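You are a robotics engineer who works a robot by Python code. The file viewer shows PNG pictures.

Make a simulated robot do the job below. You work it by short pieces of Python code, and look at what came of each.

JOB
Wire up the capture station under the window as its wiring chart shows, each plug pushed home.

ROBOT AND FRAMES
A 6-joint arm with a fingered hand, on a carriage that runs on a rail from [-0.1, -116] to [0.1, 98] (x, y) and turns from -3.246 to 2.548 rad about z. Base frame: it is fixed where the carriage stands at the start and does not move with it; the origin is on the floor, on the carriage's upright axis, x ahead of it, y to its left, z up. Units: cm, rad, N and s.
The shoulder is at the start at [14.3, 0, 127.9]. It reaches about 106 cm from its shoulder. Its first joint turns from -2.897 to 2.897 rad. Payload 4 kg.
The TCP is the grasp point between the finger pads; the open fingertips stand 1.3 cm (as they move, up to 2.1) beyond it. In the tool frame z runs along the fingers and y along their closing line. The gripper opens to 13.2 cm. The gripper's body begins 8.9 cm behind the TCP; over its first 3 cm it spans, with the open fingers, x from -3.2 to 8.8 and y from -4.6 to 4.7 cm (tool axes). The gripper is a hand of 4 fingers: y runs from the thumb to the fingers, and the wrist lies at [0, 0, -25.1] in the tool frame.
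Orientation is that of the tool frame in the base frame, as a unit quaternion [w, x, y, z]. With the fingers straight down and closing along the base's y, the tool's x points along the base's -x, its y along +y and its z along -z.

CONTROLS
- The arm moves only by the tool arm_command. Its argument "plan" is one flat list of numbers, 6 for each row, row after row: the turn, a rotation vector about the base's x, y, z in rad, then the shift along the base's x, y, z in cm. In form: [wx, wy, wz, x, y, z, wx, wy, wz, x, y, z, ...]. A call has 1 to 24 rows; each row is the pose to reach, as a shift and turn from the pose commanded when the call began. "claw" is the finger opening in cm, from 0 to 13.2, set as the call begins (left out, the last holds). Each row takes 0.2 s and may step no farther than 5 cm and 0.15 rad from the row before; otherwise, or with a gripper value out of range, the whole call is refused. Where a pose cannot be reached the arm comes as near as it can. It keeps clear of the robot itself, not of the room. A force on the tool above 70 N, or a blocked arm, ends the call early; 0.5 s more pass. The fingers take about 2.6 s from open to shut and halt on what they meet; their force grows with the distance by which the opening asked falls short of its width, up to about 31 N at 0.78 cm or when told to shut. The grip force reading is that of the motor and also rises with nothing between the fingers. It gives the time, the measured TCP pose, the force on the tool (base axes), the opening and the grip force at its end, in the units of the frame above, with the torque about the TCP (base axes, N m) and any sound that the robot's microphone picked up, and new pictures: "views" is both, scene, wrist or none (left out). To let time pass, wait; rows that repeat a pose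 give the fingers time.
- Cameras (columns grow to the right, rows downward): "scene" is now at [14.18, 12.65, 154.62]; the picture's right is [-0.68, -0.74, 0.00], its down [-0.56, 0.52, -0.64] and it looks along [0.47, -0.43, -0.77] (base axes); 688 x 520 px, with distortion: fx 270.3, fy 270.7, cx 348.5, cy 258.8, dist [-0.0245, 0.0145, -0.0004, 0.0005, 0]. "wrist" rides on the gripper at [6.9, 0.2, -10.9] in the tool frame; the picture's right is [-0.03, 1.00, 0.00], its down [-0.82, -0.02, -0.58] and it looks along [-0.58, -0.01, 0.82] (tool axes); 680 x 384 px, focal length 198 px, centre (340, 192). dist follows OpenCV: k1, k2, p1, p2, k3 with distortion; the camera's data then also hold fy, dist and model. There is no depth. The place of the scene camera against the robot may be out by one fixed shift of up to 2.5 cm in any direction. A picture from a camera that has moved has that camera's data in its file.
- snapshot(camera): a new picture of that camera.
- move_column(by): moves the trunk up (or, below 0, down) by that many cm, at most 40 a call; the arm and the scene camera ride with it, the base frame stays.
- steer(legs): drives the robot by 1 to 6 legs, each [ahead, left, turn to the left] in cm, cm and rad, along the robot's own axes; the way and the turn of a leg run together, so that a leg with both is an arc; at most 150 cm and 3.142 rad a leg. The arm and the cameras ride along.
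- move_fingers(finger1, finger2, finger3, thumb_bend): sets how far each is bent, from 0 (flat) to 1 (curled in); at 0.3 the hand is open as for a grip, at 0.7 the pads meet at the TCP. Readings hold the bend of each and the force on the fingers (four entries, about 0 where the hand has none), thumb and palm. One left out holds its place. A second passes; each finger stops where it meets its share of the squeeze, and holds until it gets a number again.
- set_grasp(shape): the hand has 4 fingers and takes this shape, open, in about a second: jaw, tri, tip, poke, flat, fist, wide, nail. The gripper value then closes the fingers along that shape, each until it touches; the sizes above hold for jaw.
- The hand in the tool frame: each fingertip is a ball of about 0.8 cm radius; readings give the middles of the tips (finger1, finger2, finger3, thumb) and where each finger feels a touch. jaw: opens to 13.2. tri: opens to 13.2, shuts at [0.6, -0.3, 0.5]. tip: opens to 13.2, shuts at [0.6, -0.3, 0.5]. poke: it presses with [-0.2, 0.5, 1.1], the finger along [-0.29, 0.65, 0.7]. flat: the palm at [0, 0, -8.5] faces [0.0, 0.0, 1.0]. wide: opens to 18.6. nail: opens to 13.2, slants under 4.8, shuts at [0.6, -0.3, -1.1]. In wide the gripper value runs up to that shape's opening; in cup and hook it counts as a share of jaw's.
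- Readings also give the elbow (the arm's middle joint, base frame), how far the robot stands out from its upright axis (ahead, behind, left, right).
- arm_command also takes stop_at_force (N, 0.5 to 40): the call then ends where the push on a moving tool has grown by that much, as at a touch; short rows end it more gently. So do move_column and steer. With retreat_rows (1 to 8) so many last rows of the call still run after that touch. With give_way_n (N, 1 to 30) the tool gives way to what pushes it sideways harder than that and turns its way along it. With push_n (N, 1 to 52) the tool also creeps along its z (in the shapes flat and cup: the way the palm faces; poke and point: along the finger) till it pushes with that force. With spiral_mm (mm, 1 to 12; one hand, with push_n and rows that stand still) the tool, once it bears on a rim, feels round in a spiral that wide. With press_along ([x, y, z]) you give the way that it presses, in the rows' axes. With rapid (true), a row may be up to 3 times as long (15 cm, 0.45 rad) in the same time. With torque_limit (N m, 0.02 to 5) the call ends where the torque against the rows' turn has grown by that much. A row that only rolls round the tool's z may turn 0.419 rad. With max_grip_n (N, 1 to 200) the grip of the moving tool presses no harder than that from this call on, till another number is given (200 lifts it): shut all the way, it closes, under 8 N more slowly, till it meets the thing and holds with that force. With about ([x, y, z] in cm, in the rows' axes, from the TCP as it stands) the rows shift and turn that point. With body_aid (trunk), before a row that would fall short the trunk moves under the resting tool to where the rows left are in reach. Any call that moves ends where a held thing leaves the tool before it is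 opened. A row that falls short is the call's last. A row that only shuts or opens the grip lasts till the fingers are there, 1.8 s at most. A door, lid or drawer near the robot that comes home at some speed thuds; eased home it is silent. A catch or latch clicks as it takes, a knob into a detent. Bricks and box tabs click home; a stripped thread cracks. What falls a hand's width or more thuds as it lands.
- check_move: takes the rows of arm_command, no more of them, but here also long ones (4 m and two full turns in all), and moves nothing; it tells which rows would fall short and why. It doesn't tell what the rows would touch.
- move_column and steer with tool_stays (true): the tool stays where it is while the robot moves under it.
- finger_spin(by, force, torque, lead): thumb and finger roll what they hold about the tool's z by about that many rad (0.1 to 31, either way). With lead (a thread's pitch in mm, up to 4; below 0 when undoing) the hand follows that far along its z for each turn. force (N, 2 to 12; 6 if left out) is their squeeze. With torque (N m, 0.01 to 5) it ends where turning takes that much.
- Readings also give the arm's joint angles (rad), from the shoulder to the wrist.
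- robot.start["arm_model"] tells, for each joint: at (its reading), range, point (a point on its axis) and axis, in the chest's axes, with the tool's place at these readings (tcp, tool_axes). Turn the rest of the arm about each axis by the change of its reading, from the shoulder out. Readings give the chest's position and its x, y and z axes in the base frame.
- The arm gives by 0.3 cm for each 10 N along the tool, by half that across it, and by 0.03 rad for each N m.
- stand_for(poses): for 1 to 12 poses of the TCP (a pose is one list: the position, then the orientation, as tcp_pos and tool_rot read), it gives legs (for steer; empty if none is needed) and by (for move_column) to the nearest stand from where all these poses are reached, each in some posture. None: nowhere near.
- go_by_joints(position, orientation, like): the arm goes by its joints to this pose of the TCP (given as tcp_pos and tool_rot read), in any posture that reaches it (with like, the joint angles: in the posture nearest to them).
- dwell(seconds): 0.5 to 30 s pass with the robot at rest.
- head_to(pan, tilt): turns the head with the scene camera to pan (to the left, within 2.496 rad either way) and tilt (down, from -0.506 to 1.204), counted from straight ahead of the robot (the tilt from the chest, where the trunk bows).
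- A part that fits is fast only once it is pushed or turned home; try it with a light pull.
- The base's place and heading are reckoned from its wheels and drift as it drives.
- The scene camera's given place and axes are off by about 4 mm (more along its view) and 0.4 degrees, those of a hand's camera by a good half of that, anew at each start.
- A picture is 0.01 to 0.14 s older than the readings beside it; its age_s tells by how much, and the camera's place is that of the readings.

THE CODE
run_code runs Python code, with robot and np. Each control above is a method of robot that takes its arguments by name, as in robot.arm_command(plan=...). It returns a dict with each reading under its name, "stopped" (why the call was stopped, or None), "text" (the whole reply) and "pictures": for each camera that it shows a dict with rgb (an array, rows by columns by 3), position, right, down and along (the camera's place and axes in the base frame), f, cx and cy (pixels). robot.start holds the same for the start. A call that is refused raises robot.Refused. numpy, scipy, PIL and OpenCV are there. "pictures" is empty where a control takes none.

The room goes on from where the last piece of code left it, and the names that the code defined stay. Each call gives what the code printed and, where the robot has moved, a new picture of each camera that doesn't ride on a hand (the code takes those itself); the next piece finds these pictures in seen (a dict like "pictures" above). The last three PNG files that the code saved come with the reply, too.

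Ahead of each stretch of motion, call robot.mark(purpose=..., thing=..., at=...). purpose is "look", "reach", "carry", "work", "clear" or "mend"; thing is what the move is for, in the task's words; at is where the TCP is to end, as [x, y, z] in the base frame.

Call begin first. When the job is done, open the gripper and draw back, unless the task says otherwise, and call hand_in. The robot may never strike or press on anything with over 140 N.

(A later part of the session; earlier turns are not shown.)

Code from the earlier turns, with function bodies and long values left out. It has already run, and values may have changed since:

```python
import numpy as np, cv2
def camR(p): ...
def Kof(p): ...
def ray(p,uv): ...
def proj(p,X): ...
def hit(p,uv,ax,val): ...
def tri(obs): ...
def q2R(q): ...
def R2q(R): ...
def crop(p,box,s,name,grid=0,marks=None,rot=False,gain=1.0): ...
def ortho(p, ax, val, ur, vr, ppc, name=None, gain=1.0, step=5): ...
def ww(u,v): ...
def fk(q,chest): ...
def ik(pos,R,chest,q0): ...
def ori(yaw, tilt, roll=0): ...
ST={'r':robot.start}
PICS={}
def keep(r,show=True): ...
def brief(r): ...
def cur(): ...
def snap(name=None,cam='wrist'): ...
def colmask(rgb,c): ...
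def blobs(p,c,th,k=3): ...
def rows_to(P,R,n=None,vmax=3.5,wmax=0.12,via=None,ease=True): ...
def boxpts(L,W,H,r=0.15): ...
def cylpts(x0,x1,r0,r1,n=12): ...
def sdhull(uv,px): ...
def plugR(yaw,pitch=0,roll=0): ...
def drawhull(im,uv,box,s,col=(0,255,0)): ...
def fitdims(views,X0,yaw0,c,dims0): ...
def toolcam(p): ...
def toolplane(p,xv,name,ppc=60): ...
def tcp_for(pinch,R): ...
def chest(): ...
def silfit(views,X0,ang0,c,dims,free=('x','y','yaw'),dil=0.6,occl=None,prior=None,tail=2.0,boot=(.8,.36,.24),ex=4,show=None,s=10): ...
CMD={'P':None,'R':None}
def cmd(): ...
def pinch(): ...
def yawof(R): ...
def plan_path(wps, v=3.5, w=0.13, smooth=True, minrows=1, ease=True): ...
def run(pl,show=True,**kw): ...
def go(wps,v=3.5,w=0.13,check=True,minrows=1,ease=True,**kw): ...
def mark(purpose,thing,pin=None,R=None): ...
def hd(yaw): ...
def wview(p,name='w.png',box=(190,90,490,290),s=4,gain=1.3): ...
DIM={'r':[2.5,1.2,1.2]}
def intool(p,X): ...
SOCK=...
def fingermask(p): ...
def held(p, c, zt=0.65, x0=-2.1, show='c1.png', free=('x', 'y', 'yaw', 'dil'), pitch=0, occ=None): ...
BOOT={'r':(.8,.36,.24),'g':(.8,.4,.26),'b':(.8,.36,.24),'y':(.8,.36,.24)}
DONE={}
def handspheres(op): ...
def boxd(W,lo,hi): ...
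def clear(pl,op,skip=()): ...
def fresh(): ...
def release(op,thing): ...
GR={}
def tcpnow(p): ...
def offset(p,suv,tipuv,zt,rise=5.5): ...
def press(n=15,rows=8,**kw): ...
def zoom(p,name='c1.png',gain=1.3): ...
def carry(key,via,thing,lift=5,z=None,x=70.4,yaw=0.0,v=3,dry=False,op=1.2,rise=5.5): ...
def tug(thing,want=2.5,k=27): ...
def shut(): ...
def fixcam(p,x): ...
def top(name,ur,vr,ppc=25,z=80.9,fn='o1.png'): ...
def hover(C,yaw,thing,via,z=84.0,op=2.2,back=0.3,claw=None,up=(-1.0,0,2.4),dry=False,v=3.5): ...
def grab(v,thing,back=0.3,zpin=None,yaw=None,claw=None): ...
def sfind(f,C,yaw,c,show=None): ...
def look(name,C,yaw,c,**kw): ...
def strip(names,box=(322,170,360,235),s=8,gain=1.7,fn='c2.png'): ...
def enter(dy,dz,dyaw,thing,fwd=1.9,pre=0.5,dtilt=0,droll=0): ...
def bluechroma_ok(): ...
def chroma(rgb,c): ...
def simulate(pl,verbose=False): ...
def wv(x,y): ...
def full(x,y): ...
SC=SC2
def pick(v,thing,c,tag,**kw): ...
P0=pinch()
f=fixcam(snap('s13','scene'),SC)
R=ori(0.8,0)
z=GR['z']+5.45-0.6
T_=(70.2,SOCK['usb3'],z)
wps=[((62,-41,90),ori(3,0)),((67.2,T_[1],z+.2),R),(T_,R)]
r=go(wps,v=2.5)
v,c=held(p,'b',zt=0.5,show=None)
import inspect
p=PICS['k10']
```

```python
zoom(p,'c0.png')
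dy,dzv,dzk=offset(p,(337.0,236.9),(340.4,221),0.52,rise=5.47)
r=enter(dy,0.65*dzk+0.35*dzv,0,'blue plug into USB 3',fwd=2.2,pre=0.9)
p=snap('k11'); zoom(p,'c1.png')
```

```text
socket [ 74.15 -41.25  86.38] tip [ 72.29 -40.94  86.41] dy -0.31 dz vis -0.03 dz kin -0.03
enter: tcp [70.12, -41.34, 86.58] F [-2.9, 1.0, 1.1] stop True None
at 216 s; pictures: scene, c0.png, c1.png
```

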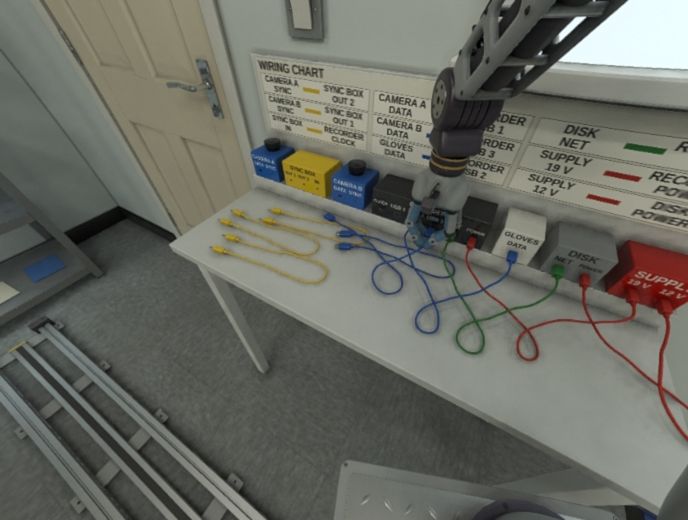

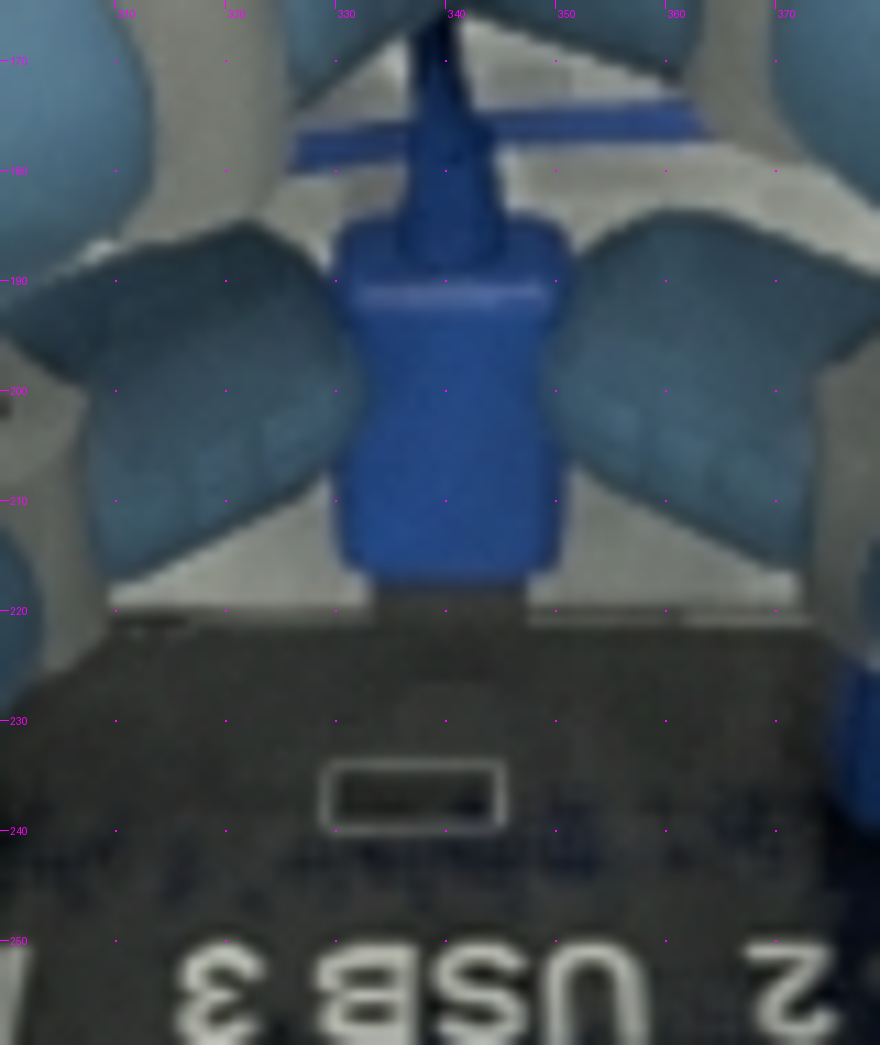

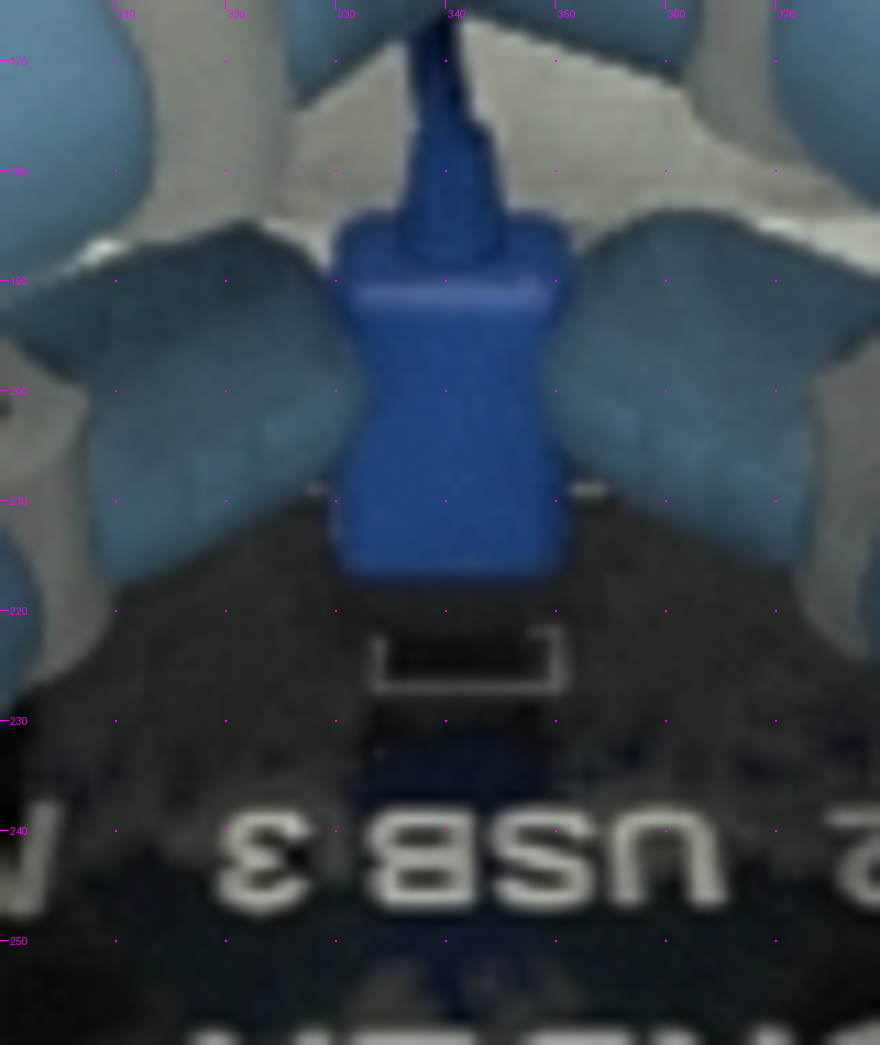

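```python
print(cmd()[0],cur()[0],tcpnow(p),yawof(cmd()[1]), CMD)
print(offset(p,(342.05,224.5),(340.4,222),0.52,rise=5.47))
print(ST['r']['text'][:1500])
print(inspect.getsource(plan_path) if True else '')
```

```text
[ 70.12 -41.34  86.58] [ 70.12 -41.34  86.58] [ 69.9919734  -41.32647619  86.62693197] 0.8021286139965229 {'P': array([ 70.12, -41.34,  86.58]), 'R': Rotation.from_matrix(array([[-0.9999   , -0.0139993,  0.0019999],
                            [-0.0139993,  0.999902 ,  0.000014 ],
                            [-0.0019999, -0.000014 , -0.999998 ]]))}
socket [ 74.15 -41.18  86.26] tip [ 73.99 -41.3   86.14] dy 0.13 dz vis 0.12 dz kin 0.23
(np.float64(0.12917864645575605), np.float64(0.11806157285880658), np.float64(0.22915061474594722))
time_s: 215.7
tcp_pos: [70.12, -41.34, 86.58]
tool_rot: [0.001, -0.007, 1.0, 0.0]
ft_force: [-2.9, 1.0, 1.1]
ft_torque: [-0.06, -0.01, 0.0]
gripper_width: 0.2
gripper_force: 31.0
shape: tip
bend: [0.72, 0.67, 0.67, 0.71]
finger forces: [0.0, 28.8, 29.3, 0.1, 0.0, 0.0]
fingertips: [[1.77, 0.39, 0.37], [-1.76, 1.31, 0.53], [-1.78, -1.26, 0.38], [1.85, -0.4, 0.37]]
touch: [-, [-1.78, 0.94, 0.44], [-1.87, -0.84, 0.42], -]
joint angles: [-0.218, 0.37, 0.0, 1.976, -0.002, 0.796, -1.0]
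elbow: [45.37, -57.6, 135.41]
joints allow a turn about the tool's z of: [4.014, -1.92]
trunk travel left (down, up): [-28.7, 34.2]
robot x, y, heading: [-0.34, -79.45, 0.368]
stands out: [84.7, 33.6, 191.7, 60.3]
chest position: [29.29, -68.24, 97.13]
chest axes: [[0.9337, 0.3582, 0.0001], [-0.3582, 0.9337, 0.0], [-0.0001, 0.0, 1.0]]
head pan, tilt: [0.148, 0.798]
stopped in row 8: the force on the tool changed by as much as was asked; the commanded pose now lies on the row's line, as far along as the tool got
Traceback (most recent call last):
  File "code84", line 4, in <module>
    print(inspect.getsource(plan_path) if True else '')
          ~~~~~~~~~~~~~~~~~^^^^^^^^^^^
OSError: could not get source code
at 216 s; pictures: none, as the robot has not moved
```

```python
r=enter(0.13,0.19,0,'blue plug into USB 3',fwd=0.45,pre=-0.25)
p=snap('k12'); zoom(p,'c1.png'); print(tcpnow(p))
```

```text
enter: tcp [70.35, -41.13, 86.88] F [-5.2, 0.6, 0.8] stop False None
[ 70.2869734  -41.20647619  86.90693197]
at 217 s; pictures: scene, c1.png
```

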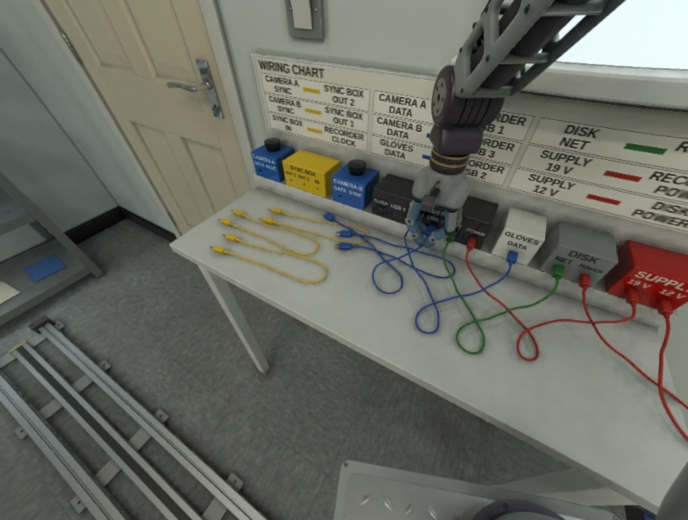

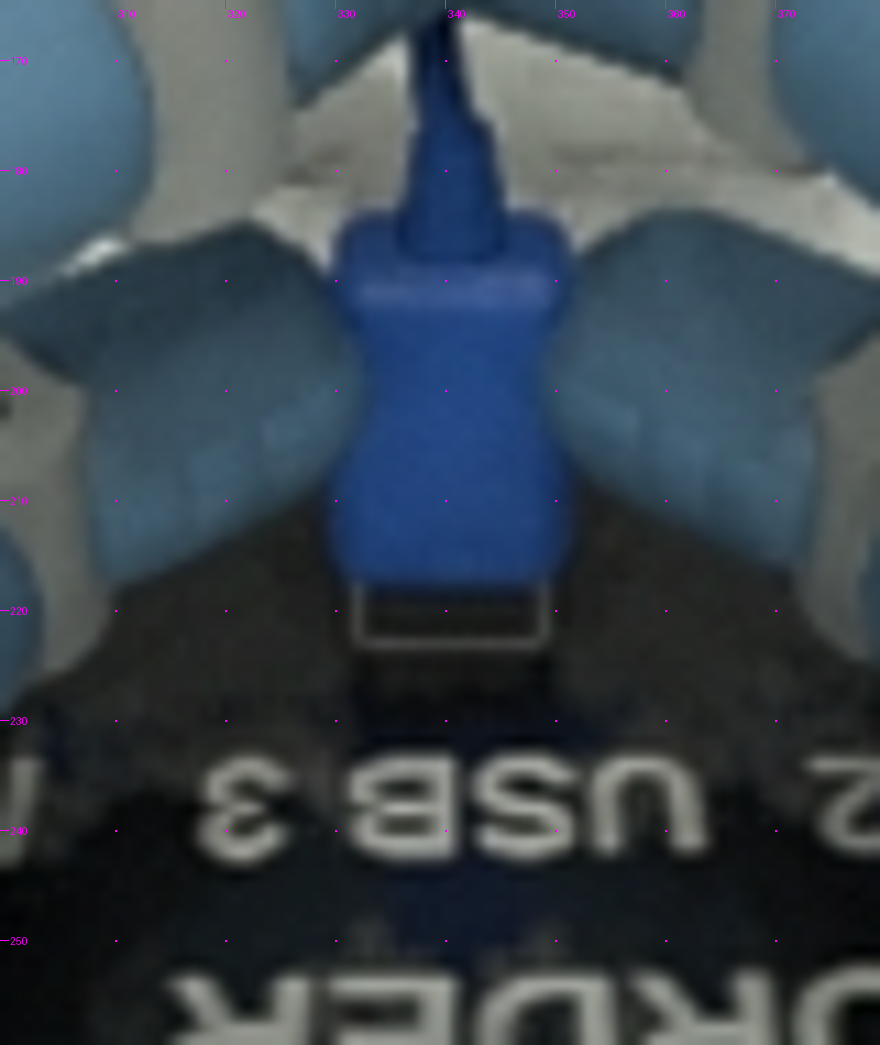

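```python
r=press(n=17,rows=10)
p=snap('k13'); zoom(p,'c1.png')
if r.get('heard') and 'snap' in str(r.get('heard')):
    tug('blue plug in USB 3'); DONE['usb3']=1
```

```text
press: tcp [71.01, -41.27, 86.93] F [-15.7, -0.6, 2.7] stop None heard snap [0.0, 28.6, 29.6, 0.1, 0.0, 0.0]
pull: tcp [70.81, -41.2, 86.91] F -2.0 [5.55, -0.07, 0.48] heard None
at 221 s; pictures: scene, c1.png
```

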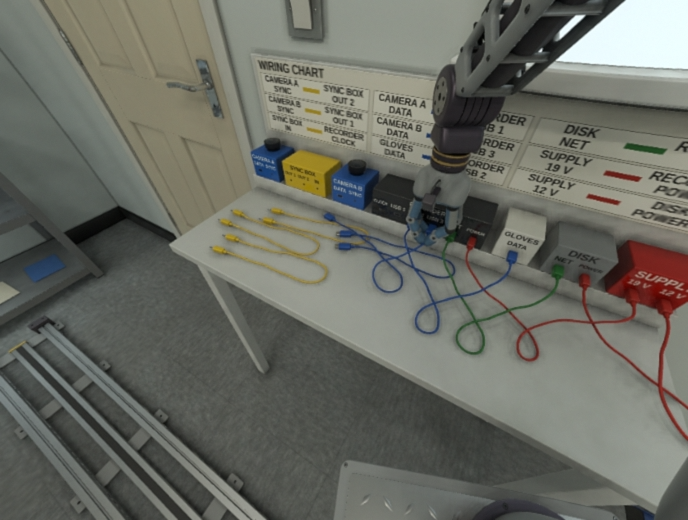

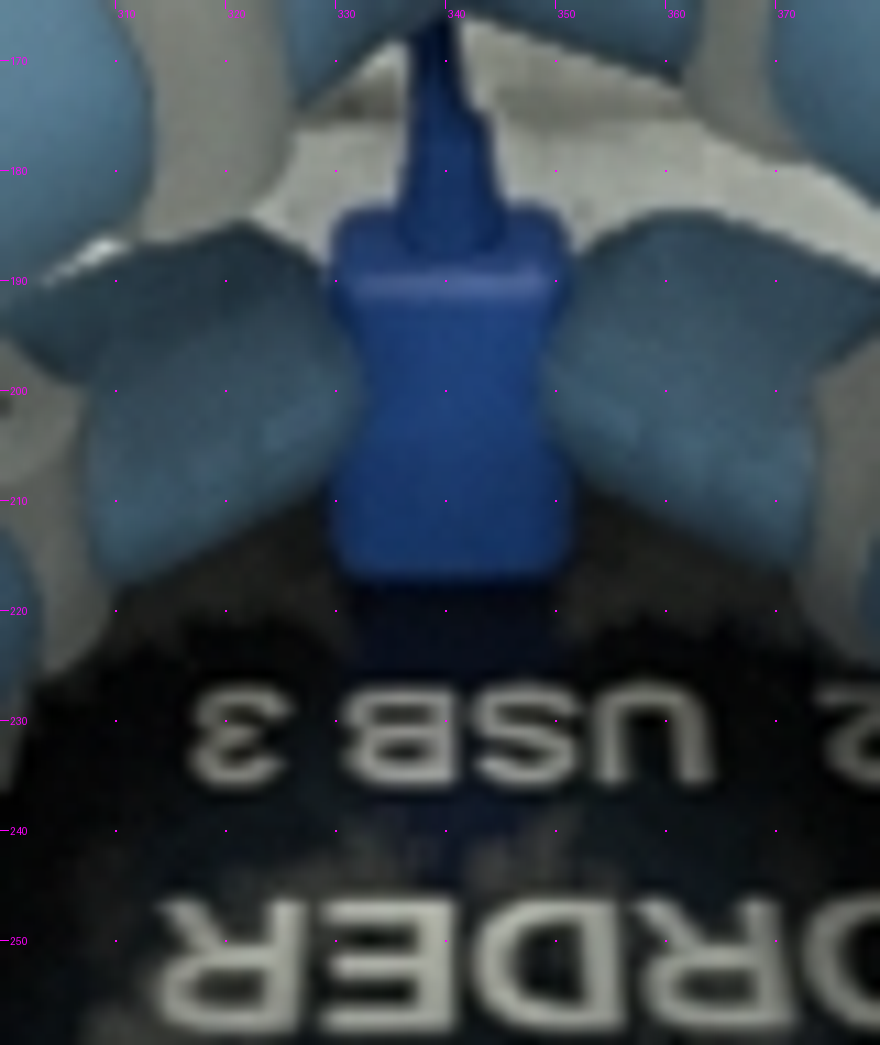

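```python
release(2.3,'blue plug in USB 3')
print(cur())
p=top('s20',(-55,12),(44,76),ppc=20)
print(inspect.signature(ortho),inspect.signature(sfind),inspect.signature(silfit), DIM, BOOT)
```

```text
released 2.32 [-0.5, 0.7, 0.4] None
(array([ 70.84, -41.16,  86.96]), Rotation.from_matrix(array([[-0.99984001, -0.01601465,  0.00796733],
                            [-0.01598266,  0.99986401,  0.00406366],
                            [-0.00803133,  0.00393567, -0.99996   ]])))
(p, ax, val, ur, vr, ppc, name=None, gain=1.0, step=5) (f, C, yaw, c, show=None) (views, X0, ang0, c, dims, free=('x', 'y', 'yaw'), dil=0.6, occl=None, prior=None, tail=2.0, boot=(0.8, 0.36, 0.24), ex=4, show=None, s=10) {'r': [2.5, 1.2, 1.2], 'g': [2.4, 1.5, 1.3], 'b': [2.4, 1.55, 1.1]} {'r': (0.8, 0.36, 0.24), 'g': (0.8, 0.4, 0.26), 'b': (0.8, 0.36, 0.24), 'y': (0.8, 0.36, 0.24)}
at 223 s; pictures: scene, o1.png
```

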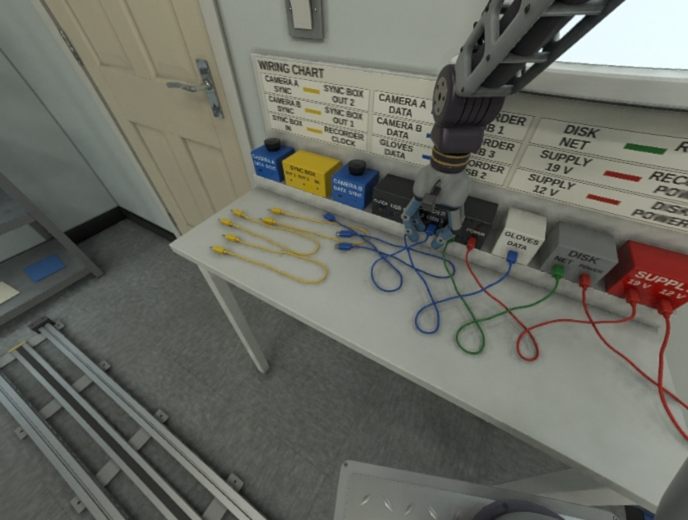

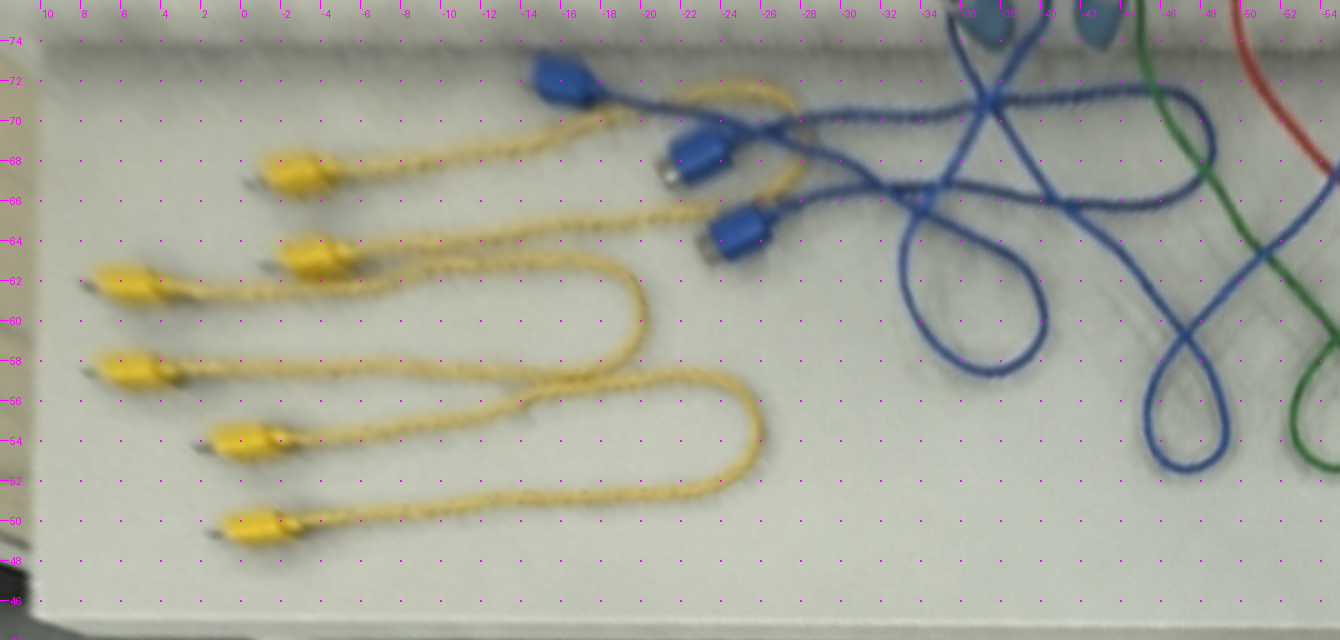

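```python
f=top('s20',(-36,-10),(58,76),ppc=45)
v2=sfind(f,(64.5,-24.8),113,'b',show='c1.png'); print(v2)
v3=sfind(f,(68.5,-22.8),113,'b'); print(v3)
v1=sfind(f,(71.9,-16),72,'b',show='c2.png'); print(v1)
```

```text
head camera: plug [ 64.47 -24.86  80.75 117.2 ] 2.0
[ 64.46722494 -24.86030787  80.75       117.19643197   0.           0.           2.4          1.55         1.1          0.3       ]
head camera: plug [ 68.7  -22.97  80.75 112.03] 4.0
[ 68.70183336 -22.9651641   80.75       112.03205636   0.           0.           2.4          1.55         1.1          0.3       ]
head camera: plug [ 72.14 -16.03  80.75  76.72] 1.1
[ 72.14063849 -16.02558622  80.75        76.7224324    0.           0.           2.4          1.55         1.1          0.3       ]
at 223 s; pictures: o1.png, c1.png, c2.png
```

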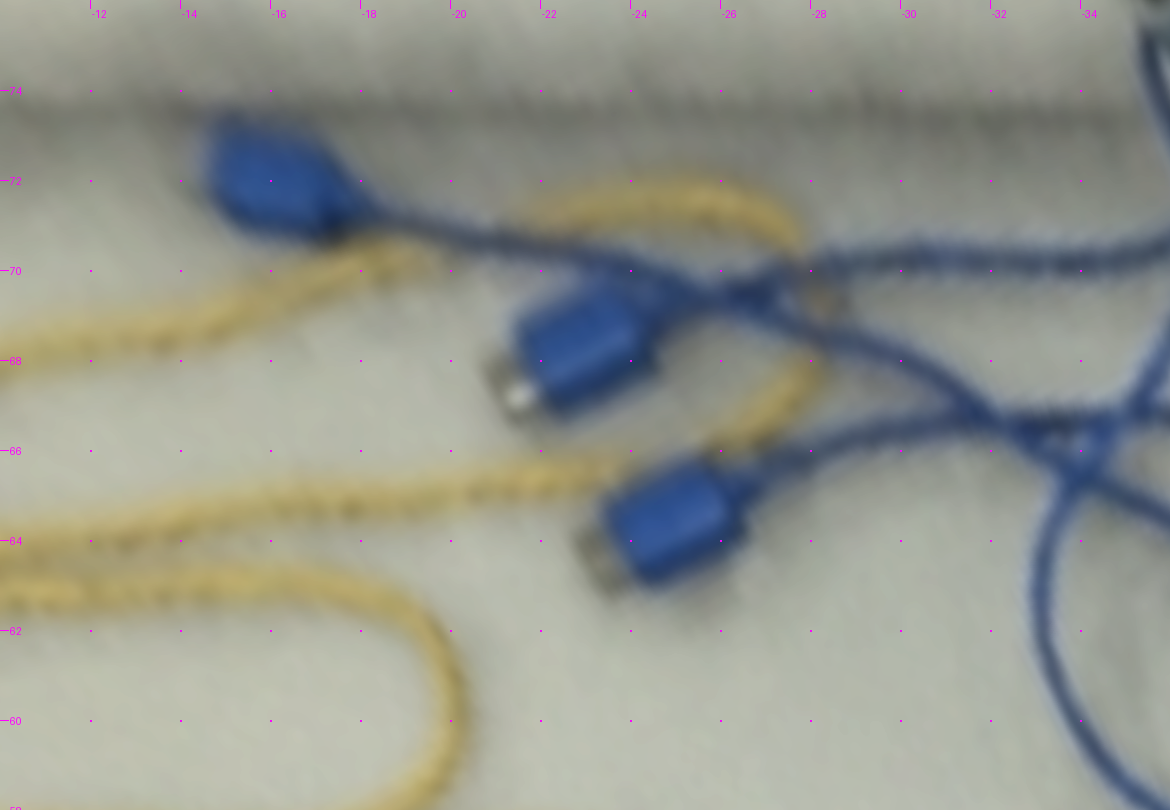

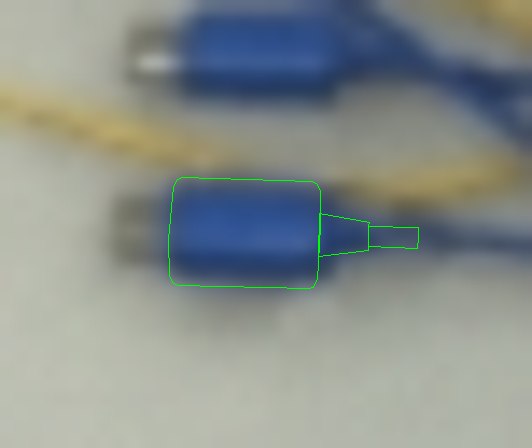

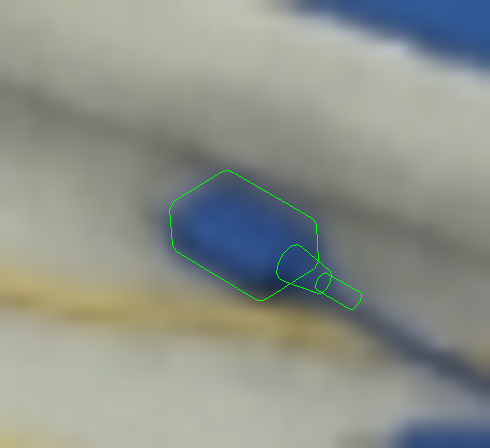

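```python
hover(v2[:3],115,'blue plug for CAMERA A DATA',[((67.5,-38,90.0),20),((64.0,-30,89.5),80)],op=2.3,dry=True)
hover(v2[:3],115,'blue plug for CAMERA A DATA',[((67.0,-37,90.0),15),((64.0,-29,89.0),80)],op=2.3,dry=True)
```

```text
rows 18 {'dev': 0.82, 'sill': 0.2, 'rnet': 0.54, 'usb2': 0.35, 'usb3': 0.3} step 0.12 margin 0.28 minj6 0.83 q [-0.49  0.52  0.    1.79 -0.    0.83 -2.72]
rows 18 {'dev': 0.83, 'sill': 0.21, 'rnet': 0.55, 'usb2': 0.35, 'usb3': 0.31} step 0.12 margin 0.28 minj6 0.83 q [-0.49  0.52  0.    1.79  0.    0.83 -2.72]
at 223 s; pictures: none, as the robot has not moved
```

```python
def wpl(C,yaw,via,z=84.0,back=0.3,up=(-1.0,0,2.4),v=3.5):
    P0=pinch(); R=ori(yaw,0); G=np.array([C[0],C[1],0])-back*hd(yaw)
    wps=([(P0+up,ori(yawof(cmd()[1]),0))] if up is not None else [])+[(a,ori(b,0)) for a,b in via]+[((G[0],G[1],z+3.0),R),((G[0],G[1],z),R)]
    return plan_path(wps,v=v)
def rowclear(pl,op,n=99):
    for i in range(min(n,len(pl)//6)): print(i,np.round(pl[6*i+3:6*i+6],1),round(np.degrees(pl[6*i+2])),clear(pl[6*i:6*i+6],op))
pl=wpl(v2[:3],115,[((67.0,-37,90.0),15),((64.0,-29,89.0),80)],up=(-1.5,0,2.4)); rowclear(pl,2.3)
```

```text
0 [-0.9  0.   1.4] 0 {'dev': 0.95, 'sill': 0.32, 'rnet': 0.52, 'usb2': 0.32, 'usb3': 0.29}
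1 [-3.2  1.6  2.9] 6 {'usb2': 0.28, 'usb3': 0.24}
2 [-4.6  3.   3.3] 13 {'usb2': 0.64, 'usb3': 0.41}
3 [-5.3  4.   3.3] 20 {'usb2': 1.0, 'usb3': 0.53}
4 [-5.8  4.8  3.3] 28 {'usb3': 0.6}
5 [-6.2  5.6  3.3] 35 {'usb3': 0.75}
6 [-6.4  6.3  3.2] 42 {}
7 [-6.6  7.1  3.1] 49 {'usb2': 0.76}
8 [-6.7  7.8  2.9] 56 {'usb2': 0.55}
9 [-6.8  8.6  2.8] 64 {'usb2': 0.48}
10 [-6.8  9.4  2.6] 71 {'usb2': 0.39}
11 [-6.7 10.2  2.4] 78 {'usb2': 0.29}
12 [-6.6 11.   2.1] 85 {'usb2': 0.24}
13 [-6.4 11.8  1.8] 92 {'usb2': 0.38}
14 [-6.1 12.6  1.4] 100 {'dev': 0.77, 'usb2': 0.68}
15 [-5.8 13.5  0.8] 107 {'dev': 0.52}
16 [-5.4 14.3 -0.7] 114 {'dev': 0.3, 'usb2': 0.38}
17 [-5.4 14.4 -2.4] 114 {'dev': 0.28, 'usb2': 0.0}
at 223 s; pictures: none, as the robot has not moved
```

```python
import dis
c=clear.__code__; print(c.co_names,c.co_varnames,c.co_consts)
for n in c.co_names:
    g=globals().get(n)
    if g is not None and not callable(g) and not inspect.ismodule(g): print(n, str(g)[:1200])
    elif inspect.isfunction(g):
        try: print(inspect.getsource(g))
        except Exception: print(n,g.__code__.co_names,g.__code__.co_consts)
```

```text
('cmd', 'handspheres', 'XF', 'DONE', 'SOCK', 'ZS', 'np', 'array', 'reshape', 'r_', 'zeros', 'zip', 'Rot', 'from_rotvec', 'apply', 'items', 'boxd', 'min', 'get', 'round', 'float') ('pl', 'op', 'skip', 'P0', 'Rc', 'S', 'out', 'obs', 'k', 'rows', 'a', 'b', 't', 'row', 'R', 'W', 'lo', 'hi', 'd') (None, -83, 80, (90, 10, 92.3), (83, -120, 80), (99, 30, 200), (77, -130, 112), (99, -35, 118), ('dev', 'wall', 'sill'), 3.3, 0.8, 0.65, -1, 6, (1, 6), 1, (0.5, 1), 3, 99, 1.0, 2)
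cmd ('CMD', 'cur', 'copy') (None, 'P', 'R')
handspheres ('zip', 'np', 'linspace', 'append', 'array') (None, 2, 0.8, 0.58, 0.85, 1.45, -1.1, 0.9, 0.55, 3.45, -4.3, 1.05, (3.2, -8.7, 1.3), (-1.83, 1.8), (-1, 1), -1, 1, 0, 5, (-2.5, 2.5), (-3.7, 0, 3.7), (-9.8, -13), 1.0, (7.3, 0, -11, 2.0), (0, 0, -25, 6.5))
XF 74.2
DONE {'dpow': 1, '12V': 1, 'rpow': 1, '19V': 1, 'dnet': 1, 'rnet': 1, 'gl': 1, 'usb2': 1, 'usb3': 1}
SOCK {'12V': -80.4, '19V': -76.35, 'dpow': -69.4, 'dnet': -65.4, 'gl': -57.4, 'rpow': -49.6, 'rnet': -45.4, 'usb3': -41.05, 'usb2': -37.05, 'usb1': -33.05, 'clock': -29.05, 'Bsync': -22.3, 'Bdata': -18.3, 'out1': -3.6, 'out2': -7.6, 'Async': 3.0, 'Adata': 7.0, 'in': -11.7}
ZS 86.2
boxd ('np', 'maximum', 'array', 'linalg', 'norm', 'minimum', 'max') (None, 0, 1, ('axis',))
at 223 s; pictures: none, as the robot has not moved
```

```python
TH='blue plug for CAMERA A DATA'
r=hover(v2[:3],115,TH,[((67.0,-37,90.0),15),((64.0,-29,89.0),80)],op=2.3,up=(-1.3,0,2.4))
v=look('m1',v2[:3],116,'b')
```

```text
rows 18 {'dev': 0.9, 'sill': 0.28, 'rnet': 0.53, 'usb2': 0.33, 'usb3': 0.3} step 0.12 margin 0.28 minj6 0.83 q [-0.49  0.52  0.    1.79 -0.    0.83 -2.72]
t 226.7 stop None tcp [65.08, -26.81, 84.66] F [0.5, 1.3, 0.9] T [-0.02, -0.04, 0.04] w 2.25 gf 0.2 q [-0.497, 0.513, 0.0, 1.798, -0.014, 0.827, -2.7]
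    {"joints allow a turn about the tool's z of": [5.585, -0.175]}
plug [ 64.84 -25.03  80.75 118.39   0.     0.     2.4    1.55   1.1    0.32] 3.0
at 227 s; pictures: scene, w.png, c1.png
```

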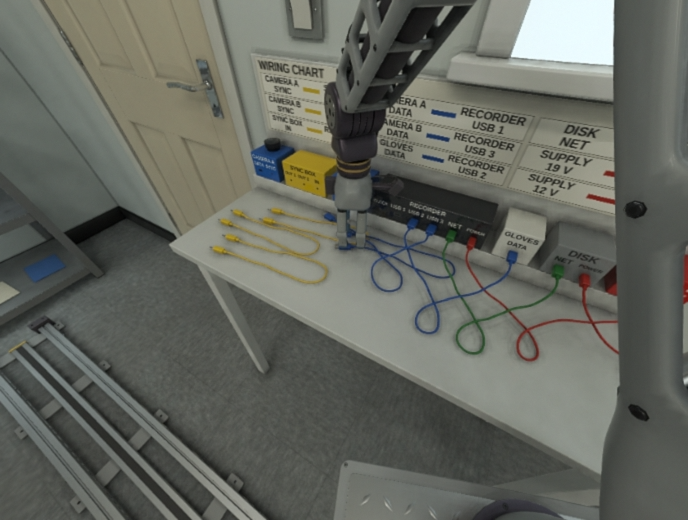

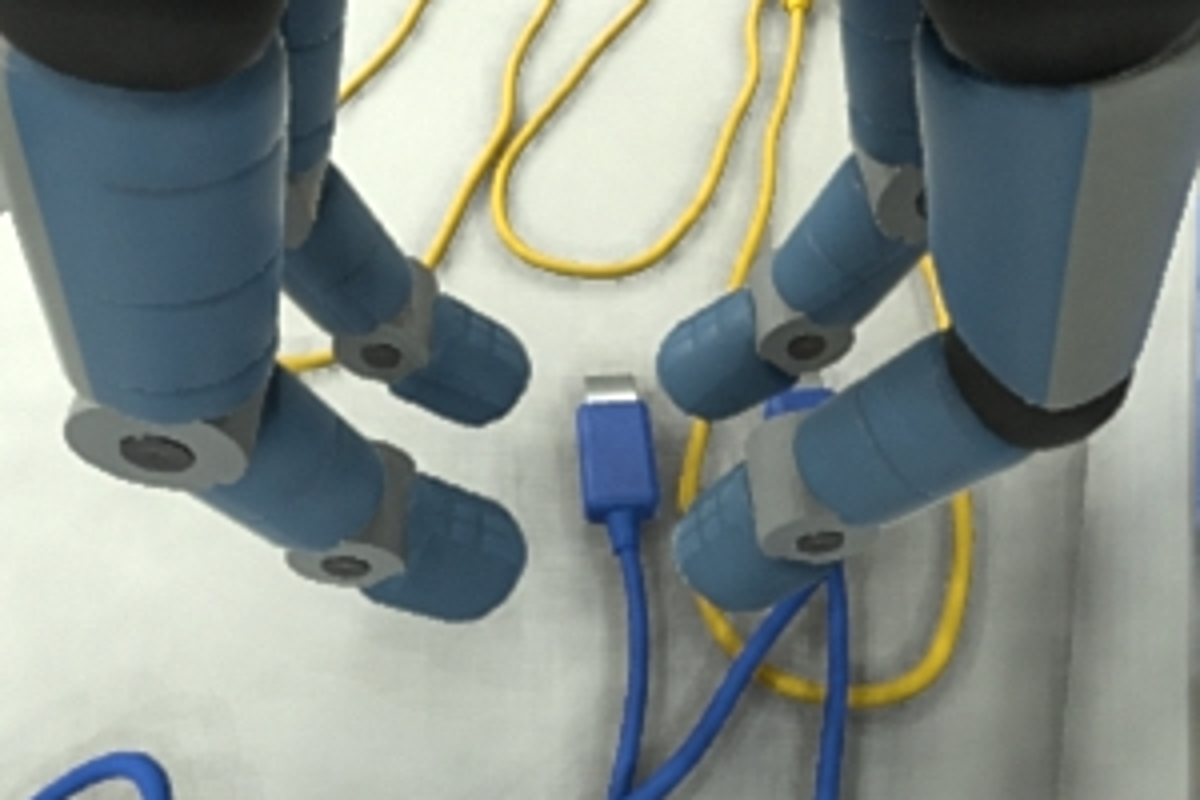

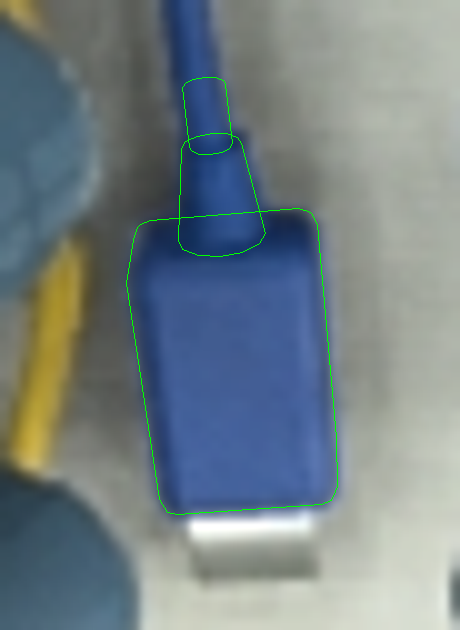

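```python
def scoop(v,thing,side,back=0.2,yaw=None,claw=None):
    yaw=v[3] if yaw is None else yaw; R=ori(yaw,0); G=v[:3]-back*hd(v[3]); G[2]=0; n=hd(yaw+90)*np.sign(side); s=abs(side); Z=np.array([0,0,1.])
    mark('reach',thing,G+s*n+81*Z,R)
    pl=plan_path([(G+0.05*n+82.6*Z,R),(G+0.2*n+81.45*Z,R),(G+s*n+81.35*Z,R),(G+s*n+80.75*Z,R)],v=0.5,ease=False,smooth=False)
    r=run(pl,stop_at_force=2.5,show=False,**({} if claw is None else {'claw':claw})); print('down: tcp',r['tcp_pos'],'F',r['ft_force'],'stop',bool(r['stopped']),r.get('touch'))
    return r
r=scoop(v,TH,1.15,yaw=118)
p=snap('m2'); wview(p)
```

```text
down: tcp [64.79, -27.51, 81.47] F [0.8, -0.2, -0.1] stop True None
at 229 s; pictures: scene, w.png
```

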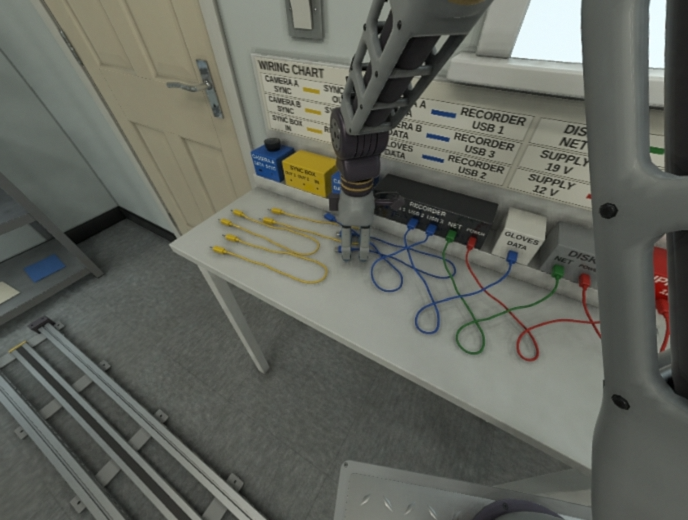

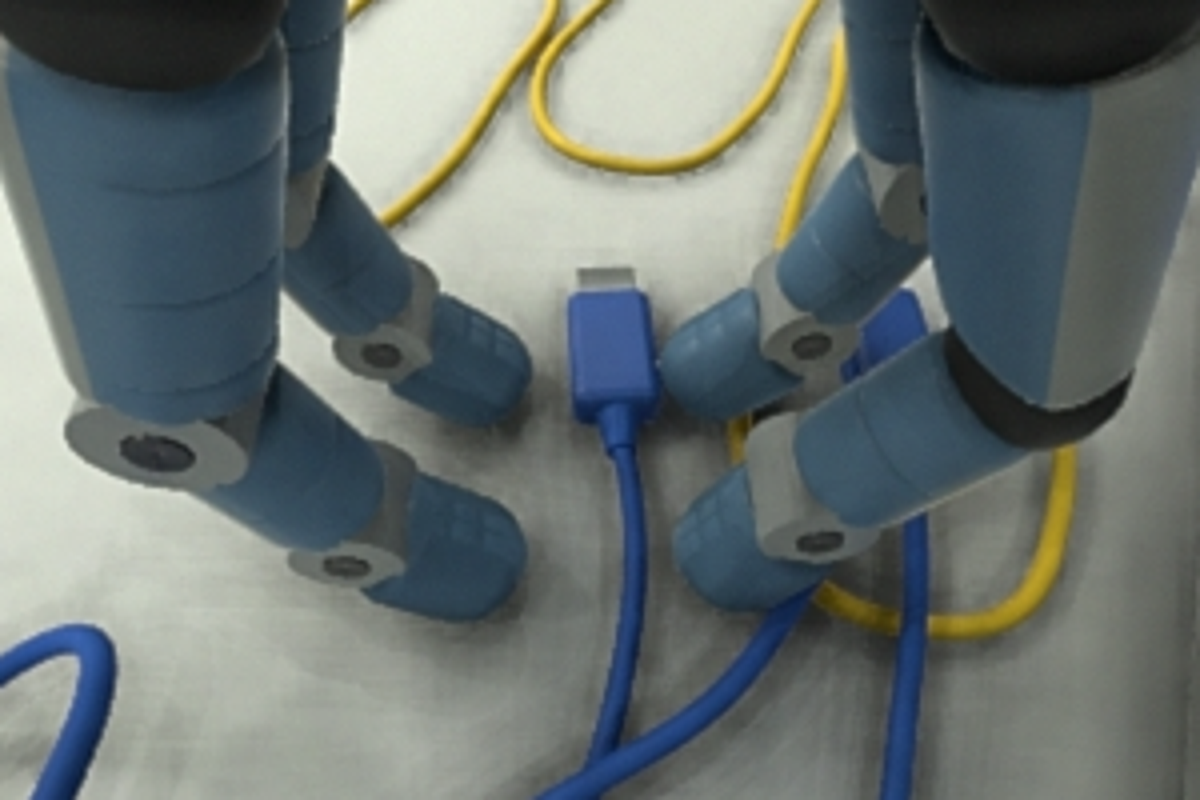

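```python
vv,cost=held(p,'b',zt=81.47-80.87); print(vv.round(2),intool(p,vv[:3]).round(2),cost)
xt=intool(p,vv[:3])[0]
if xt>-2.35:
    r=shut(); p=snap('m3'); vv,cost=held(p,'b',zt=GR['z']-80.87); print('held',vv.round(2),intool(p,vv[:3]).round(2),'rel yaw',round(vv[3]-yawof(p['R']),1),cost); zoom(p,'c2.png')
```

```text
[ 64.07 -25.68  80.79 120.86   0.     0.     2.4    1.55   1.1    0.27] [-1.99 -0.32  0.6 ] 5.169327191263533
shut: tcp [ 64.71 -27.47  81.54] F [-0.3, -1.1, 2.0] forces [0.0, 27.7, 27.4, 0.0, 0.0, 0.1] touch [None, [-1.76, 0.89, 0.56], [-1.94, -0.87, 0.43], None] tips [[-1.76, 1.25, 0.56], [-1.83, -1.3, 0.4]]
held [ 63.7  -25.62  80.89 116.93   0.     0.     2.4    1.55   1.1    0.85] [-2.04 -0.02  0.67] rel yaw -1.1 2.7373466578795767
at 231 s; pictures: scene, c1.png, c2.png
```

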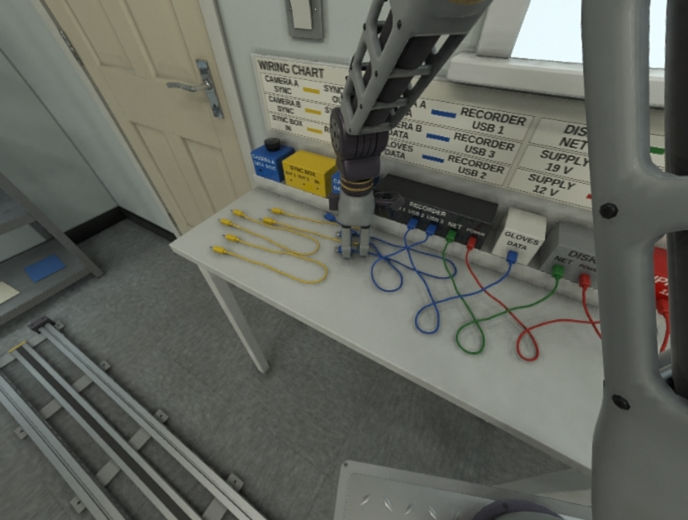

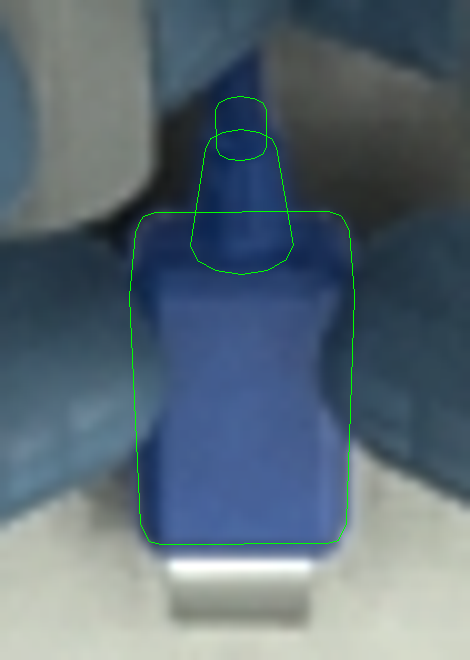

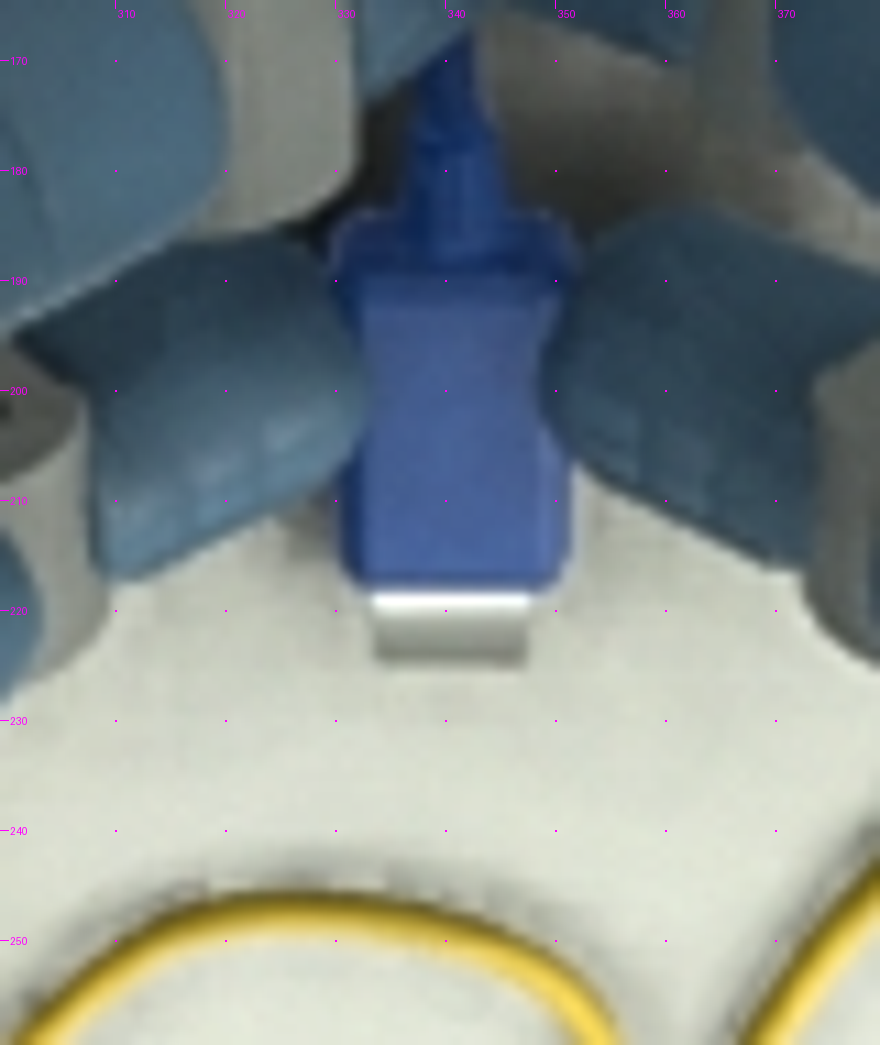

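```python
P0=pinch(); print(P0)
wps=[(P0+[0,0.3,2.0],ori(116,0)),((64.8,-22.0,86.0),ori(98,0)),((65.0,-20.0,86.3),ori(90,0))]
pl=plan_path(wps,v=3); print(len(pl)//6,clear(pl,1.2),simulate(pl))
mark('carry',TH,(72.2,7.0,86.3),ori(0,0))
r=go(wps,v=3)
f=top('s21',(-55,12),(44,76),ppc=20)
```

```text
[ 63.85569327 -25.85325208  80.93604515]
6 {} step 0.12 margin 0.25 minj6 0.78 q [-0.55  0.56  0.    1.64  0.    0.94 -2.23]
t 233.0 stop None tcp [65.13, -21.88, 86.84] F [0.2, 0.7, -0.1] T [0.04, 0.0, -0.01] w 0.01 gf 30.5 q [-0.545, 0.557, 0.0, 1.649, 0.007, 0.93, -2.236]
    {'touch': [None, [-1.75, 0.92, 0.48], [-1.92, -0.75, 0.39], None], "joints allow a turn about the tool's z of": [5.236, -0.698]}
at 233 s; pictures: scene, o1.png
```

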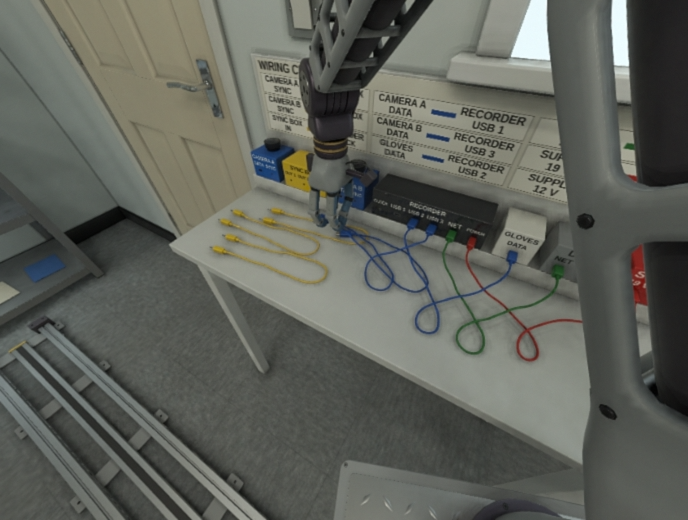

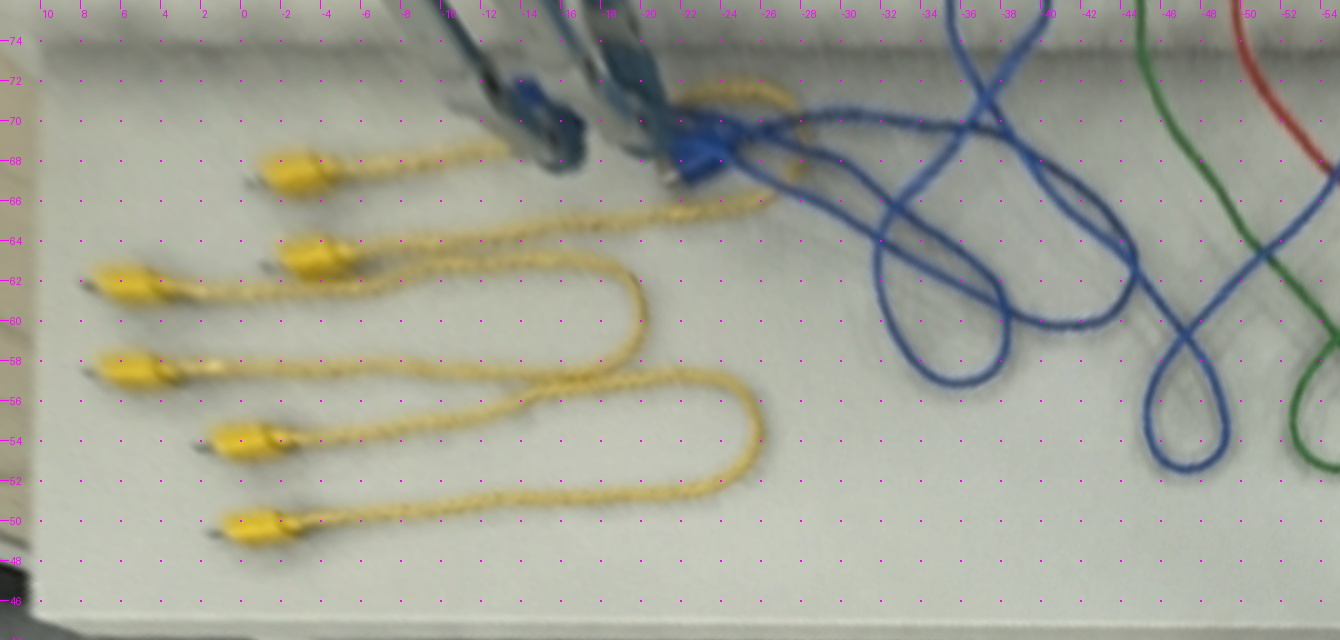

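```python
h=ST['r']['robot x, y, heading'][2]; d=20
r=keep(robot.steer(legs=[[d*np.sin(h),d*np.cos(h),0]])); CMD['P']=None; fresh()
print(r['robot x, y, heading'],r['chest position'],r['finger forces'],pinch())
f=top('s22',(-55,12),(44,76),ppc=20)
p=snap('m4'); wview(p,box=(90,30,590,384),s=2)
```

```text
t 234.8 stop None tcp [64.94, -2.03, 86.83] F [0.3, -0.6, -0.5] T [-0.01, 0.0, 0.02] w 0.01 gf 31.4 q [-0.545, 0.555, 0.0, 1.649, 0.007, 0.929, -2.239]
    {'touch': [None, [-1.8, 0.87, 0.49], [-1.9, -0.89, 0.44], None]}
[-0.25, -59.76, 0.37] [29.29, -48.41, 97.15] [0.1, 27.6, 27.4, 0.0, 0.0, 0.0] [64.95745955 -0.15842269 86.30008089]
at 236 s; pictures: scene, o1.png, w.png
```

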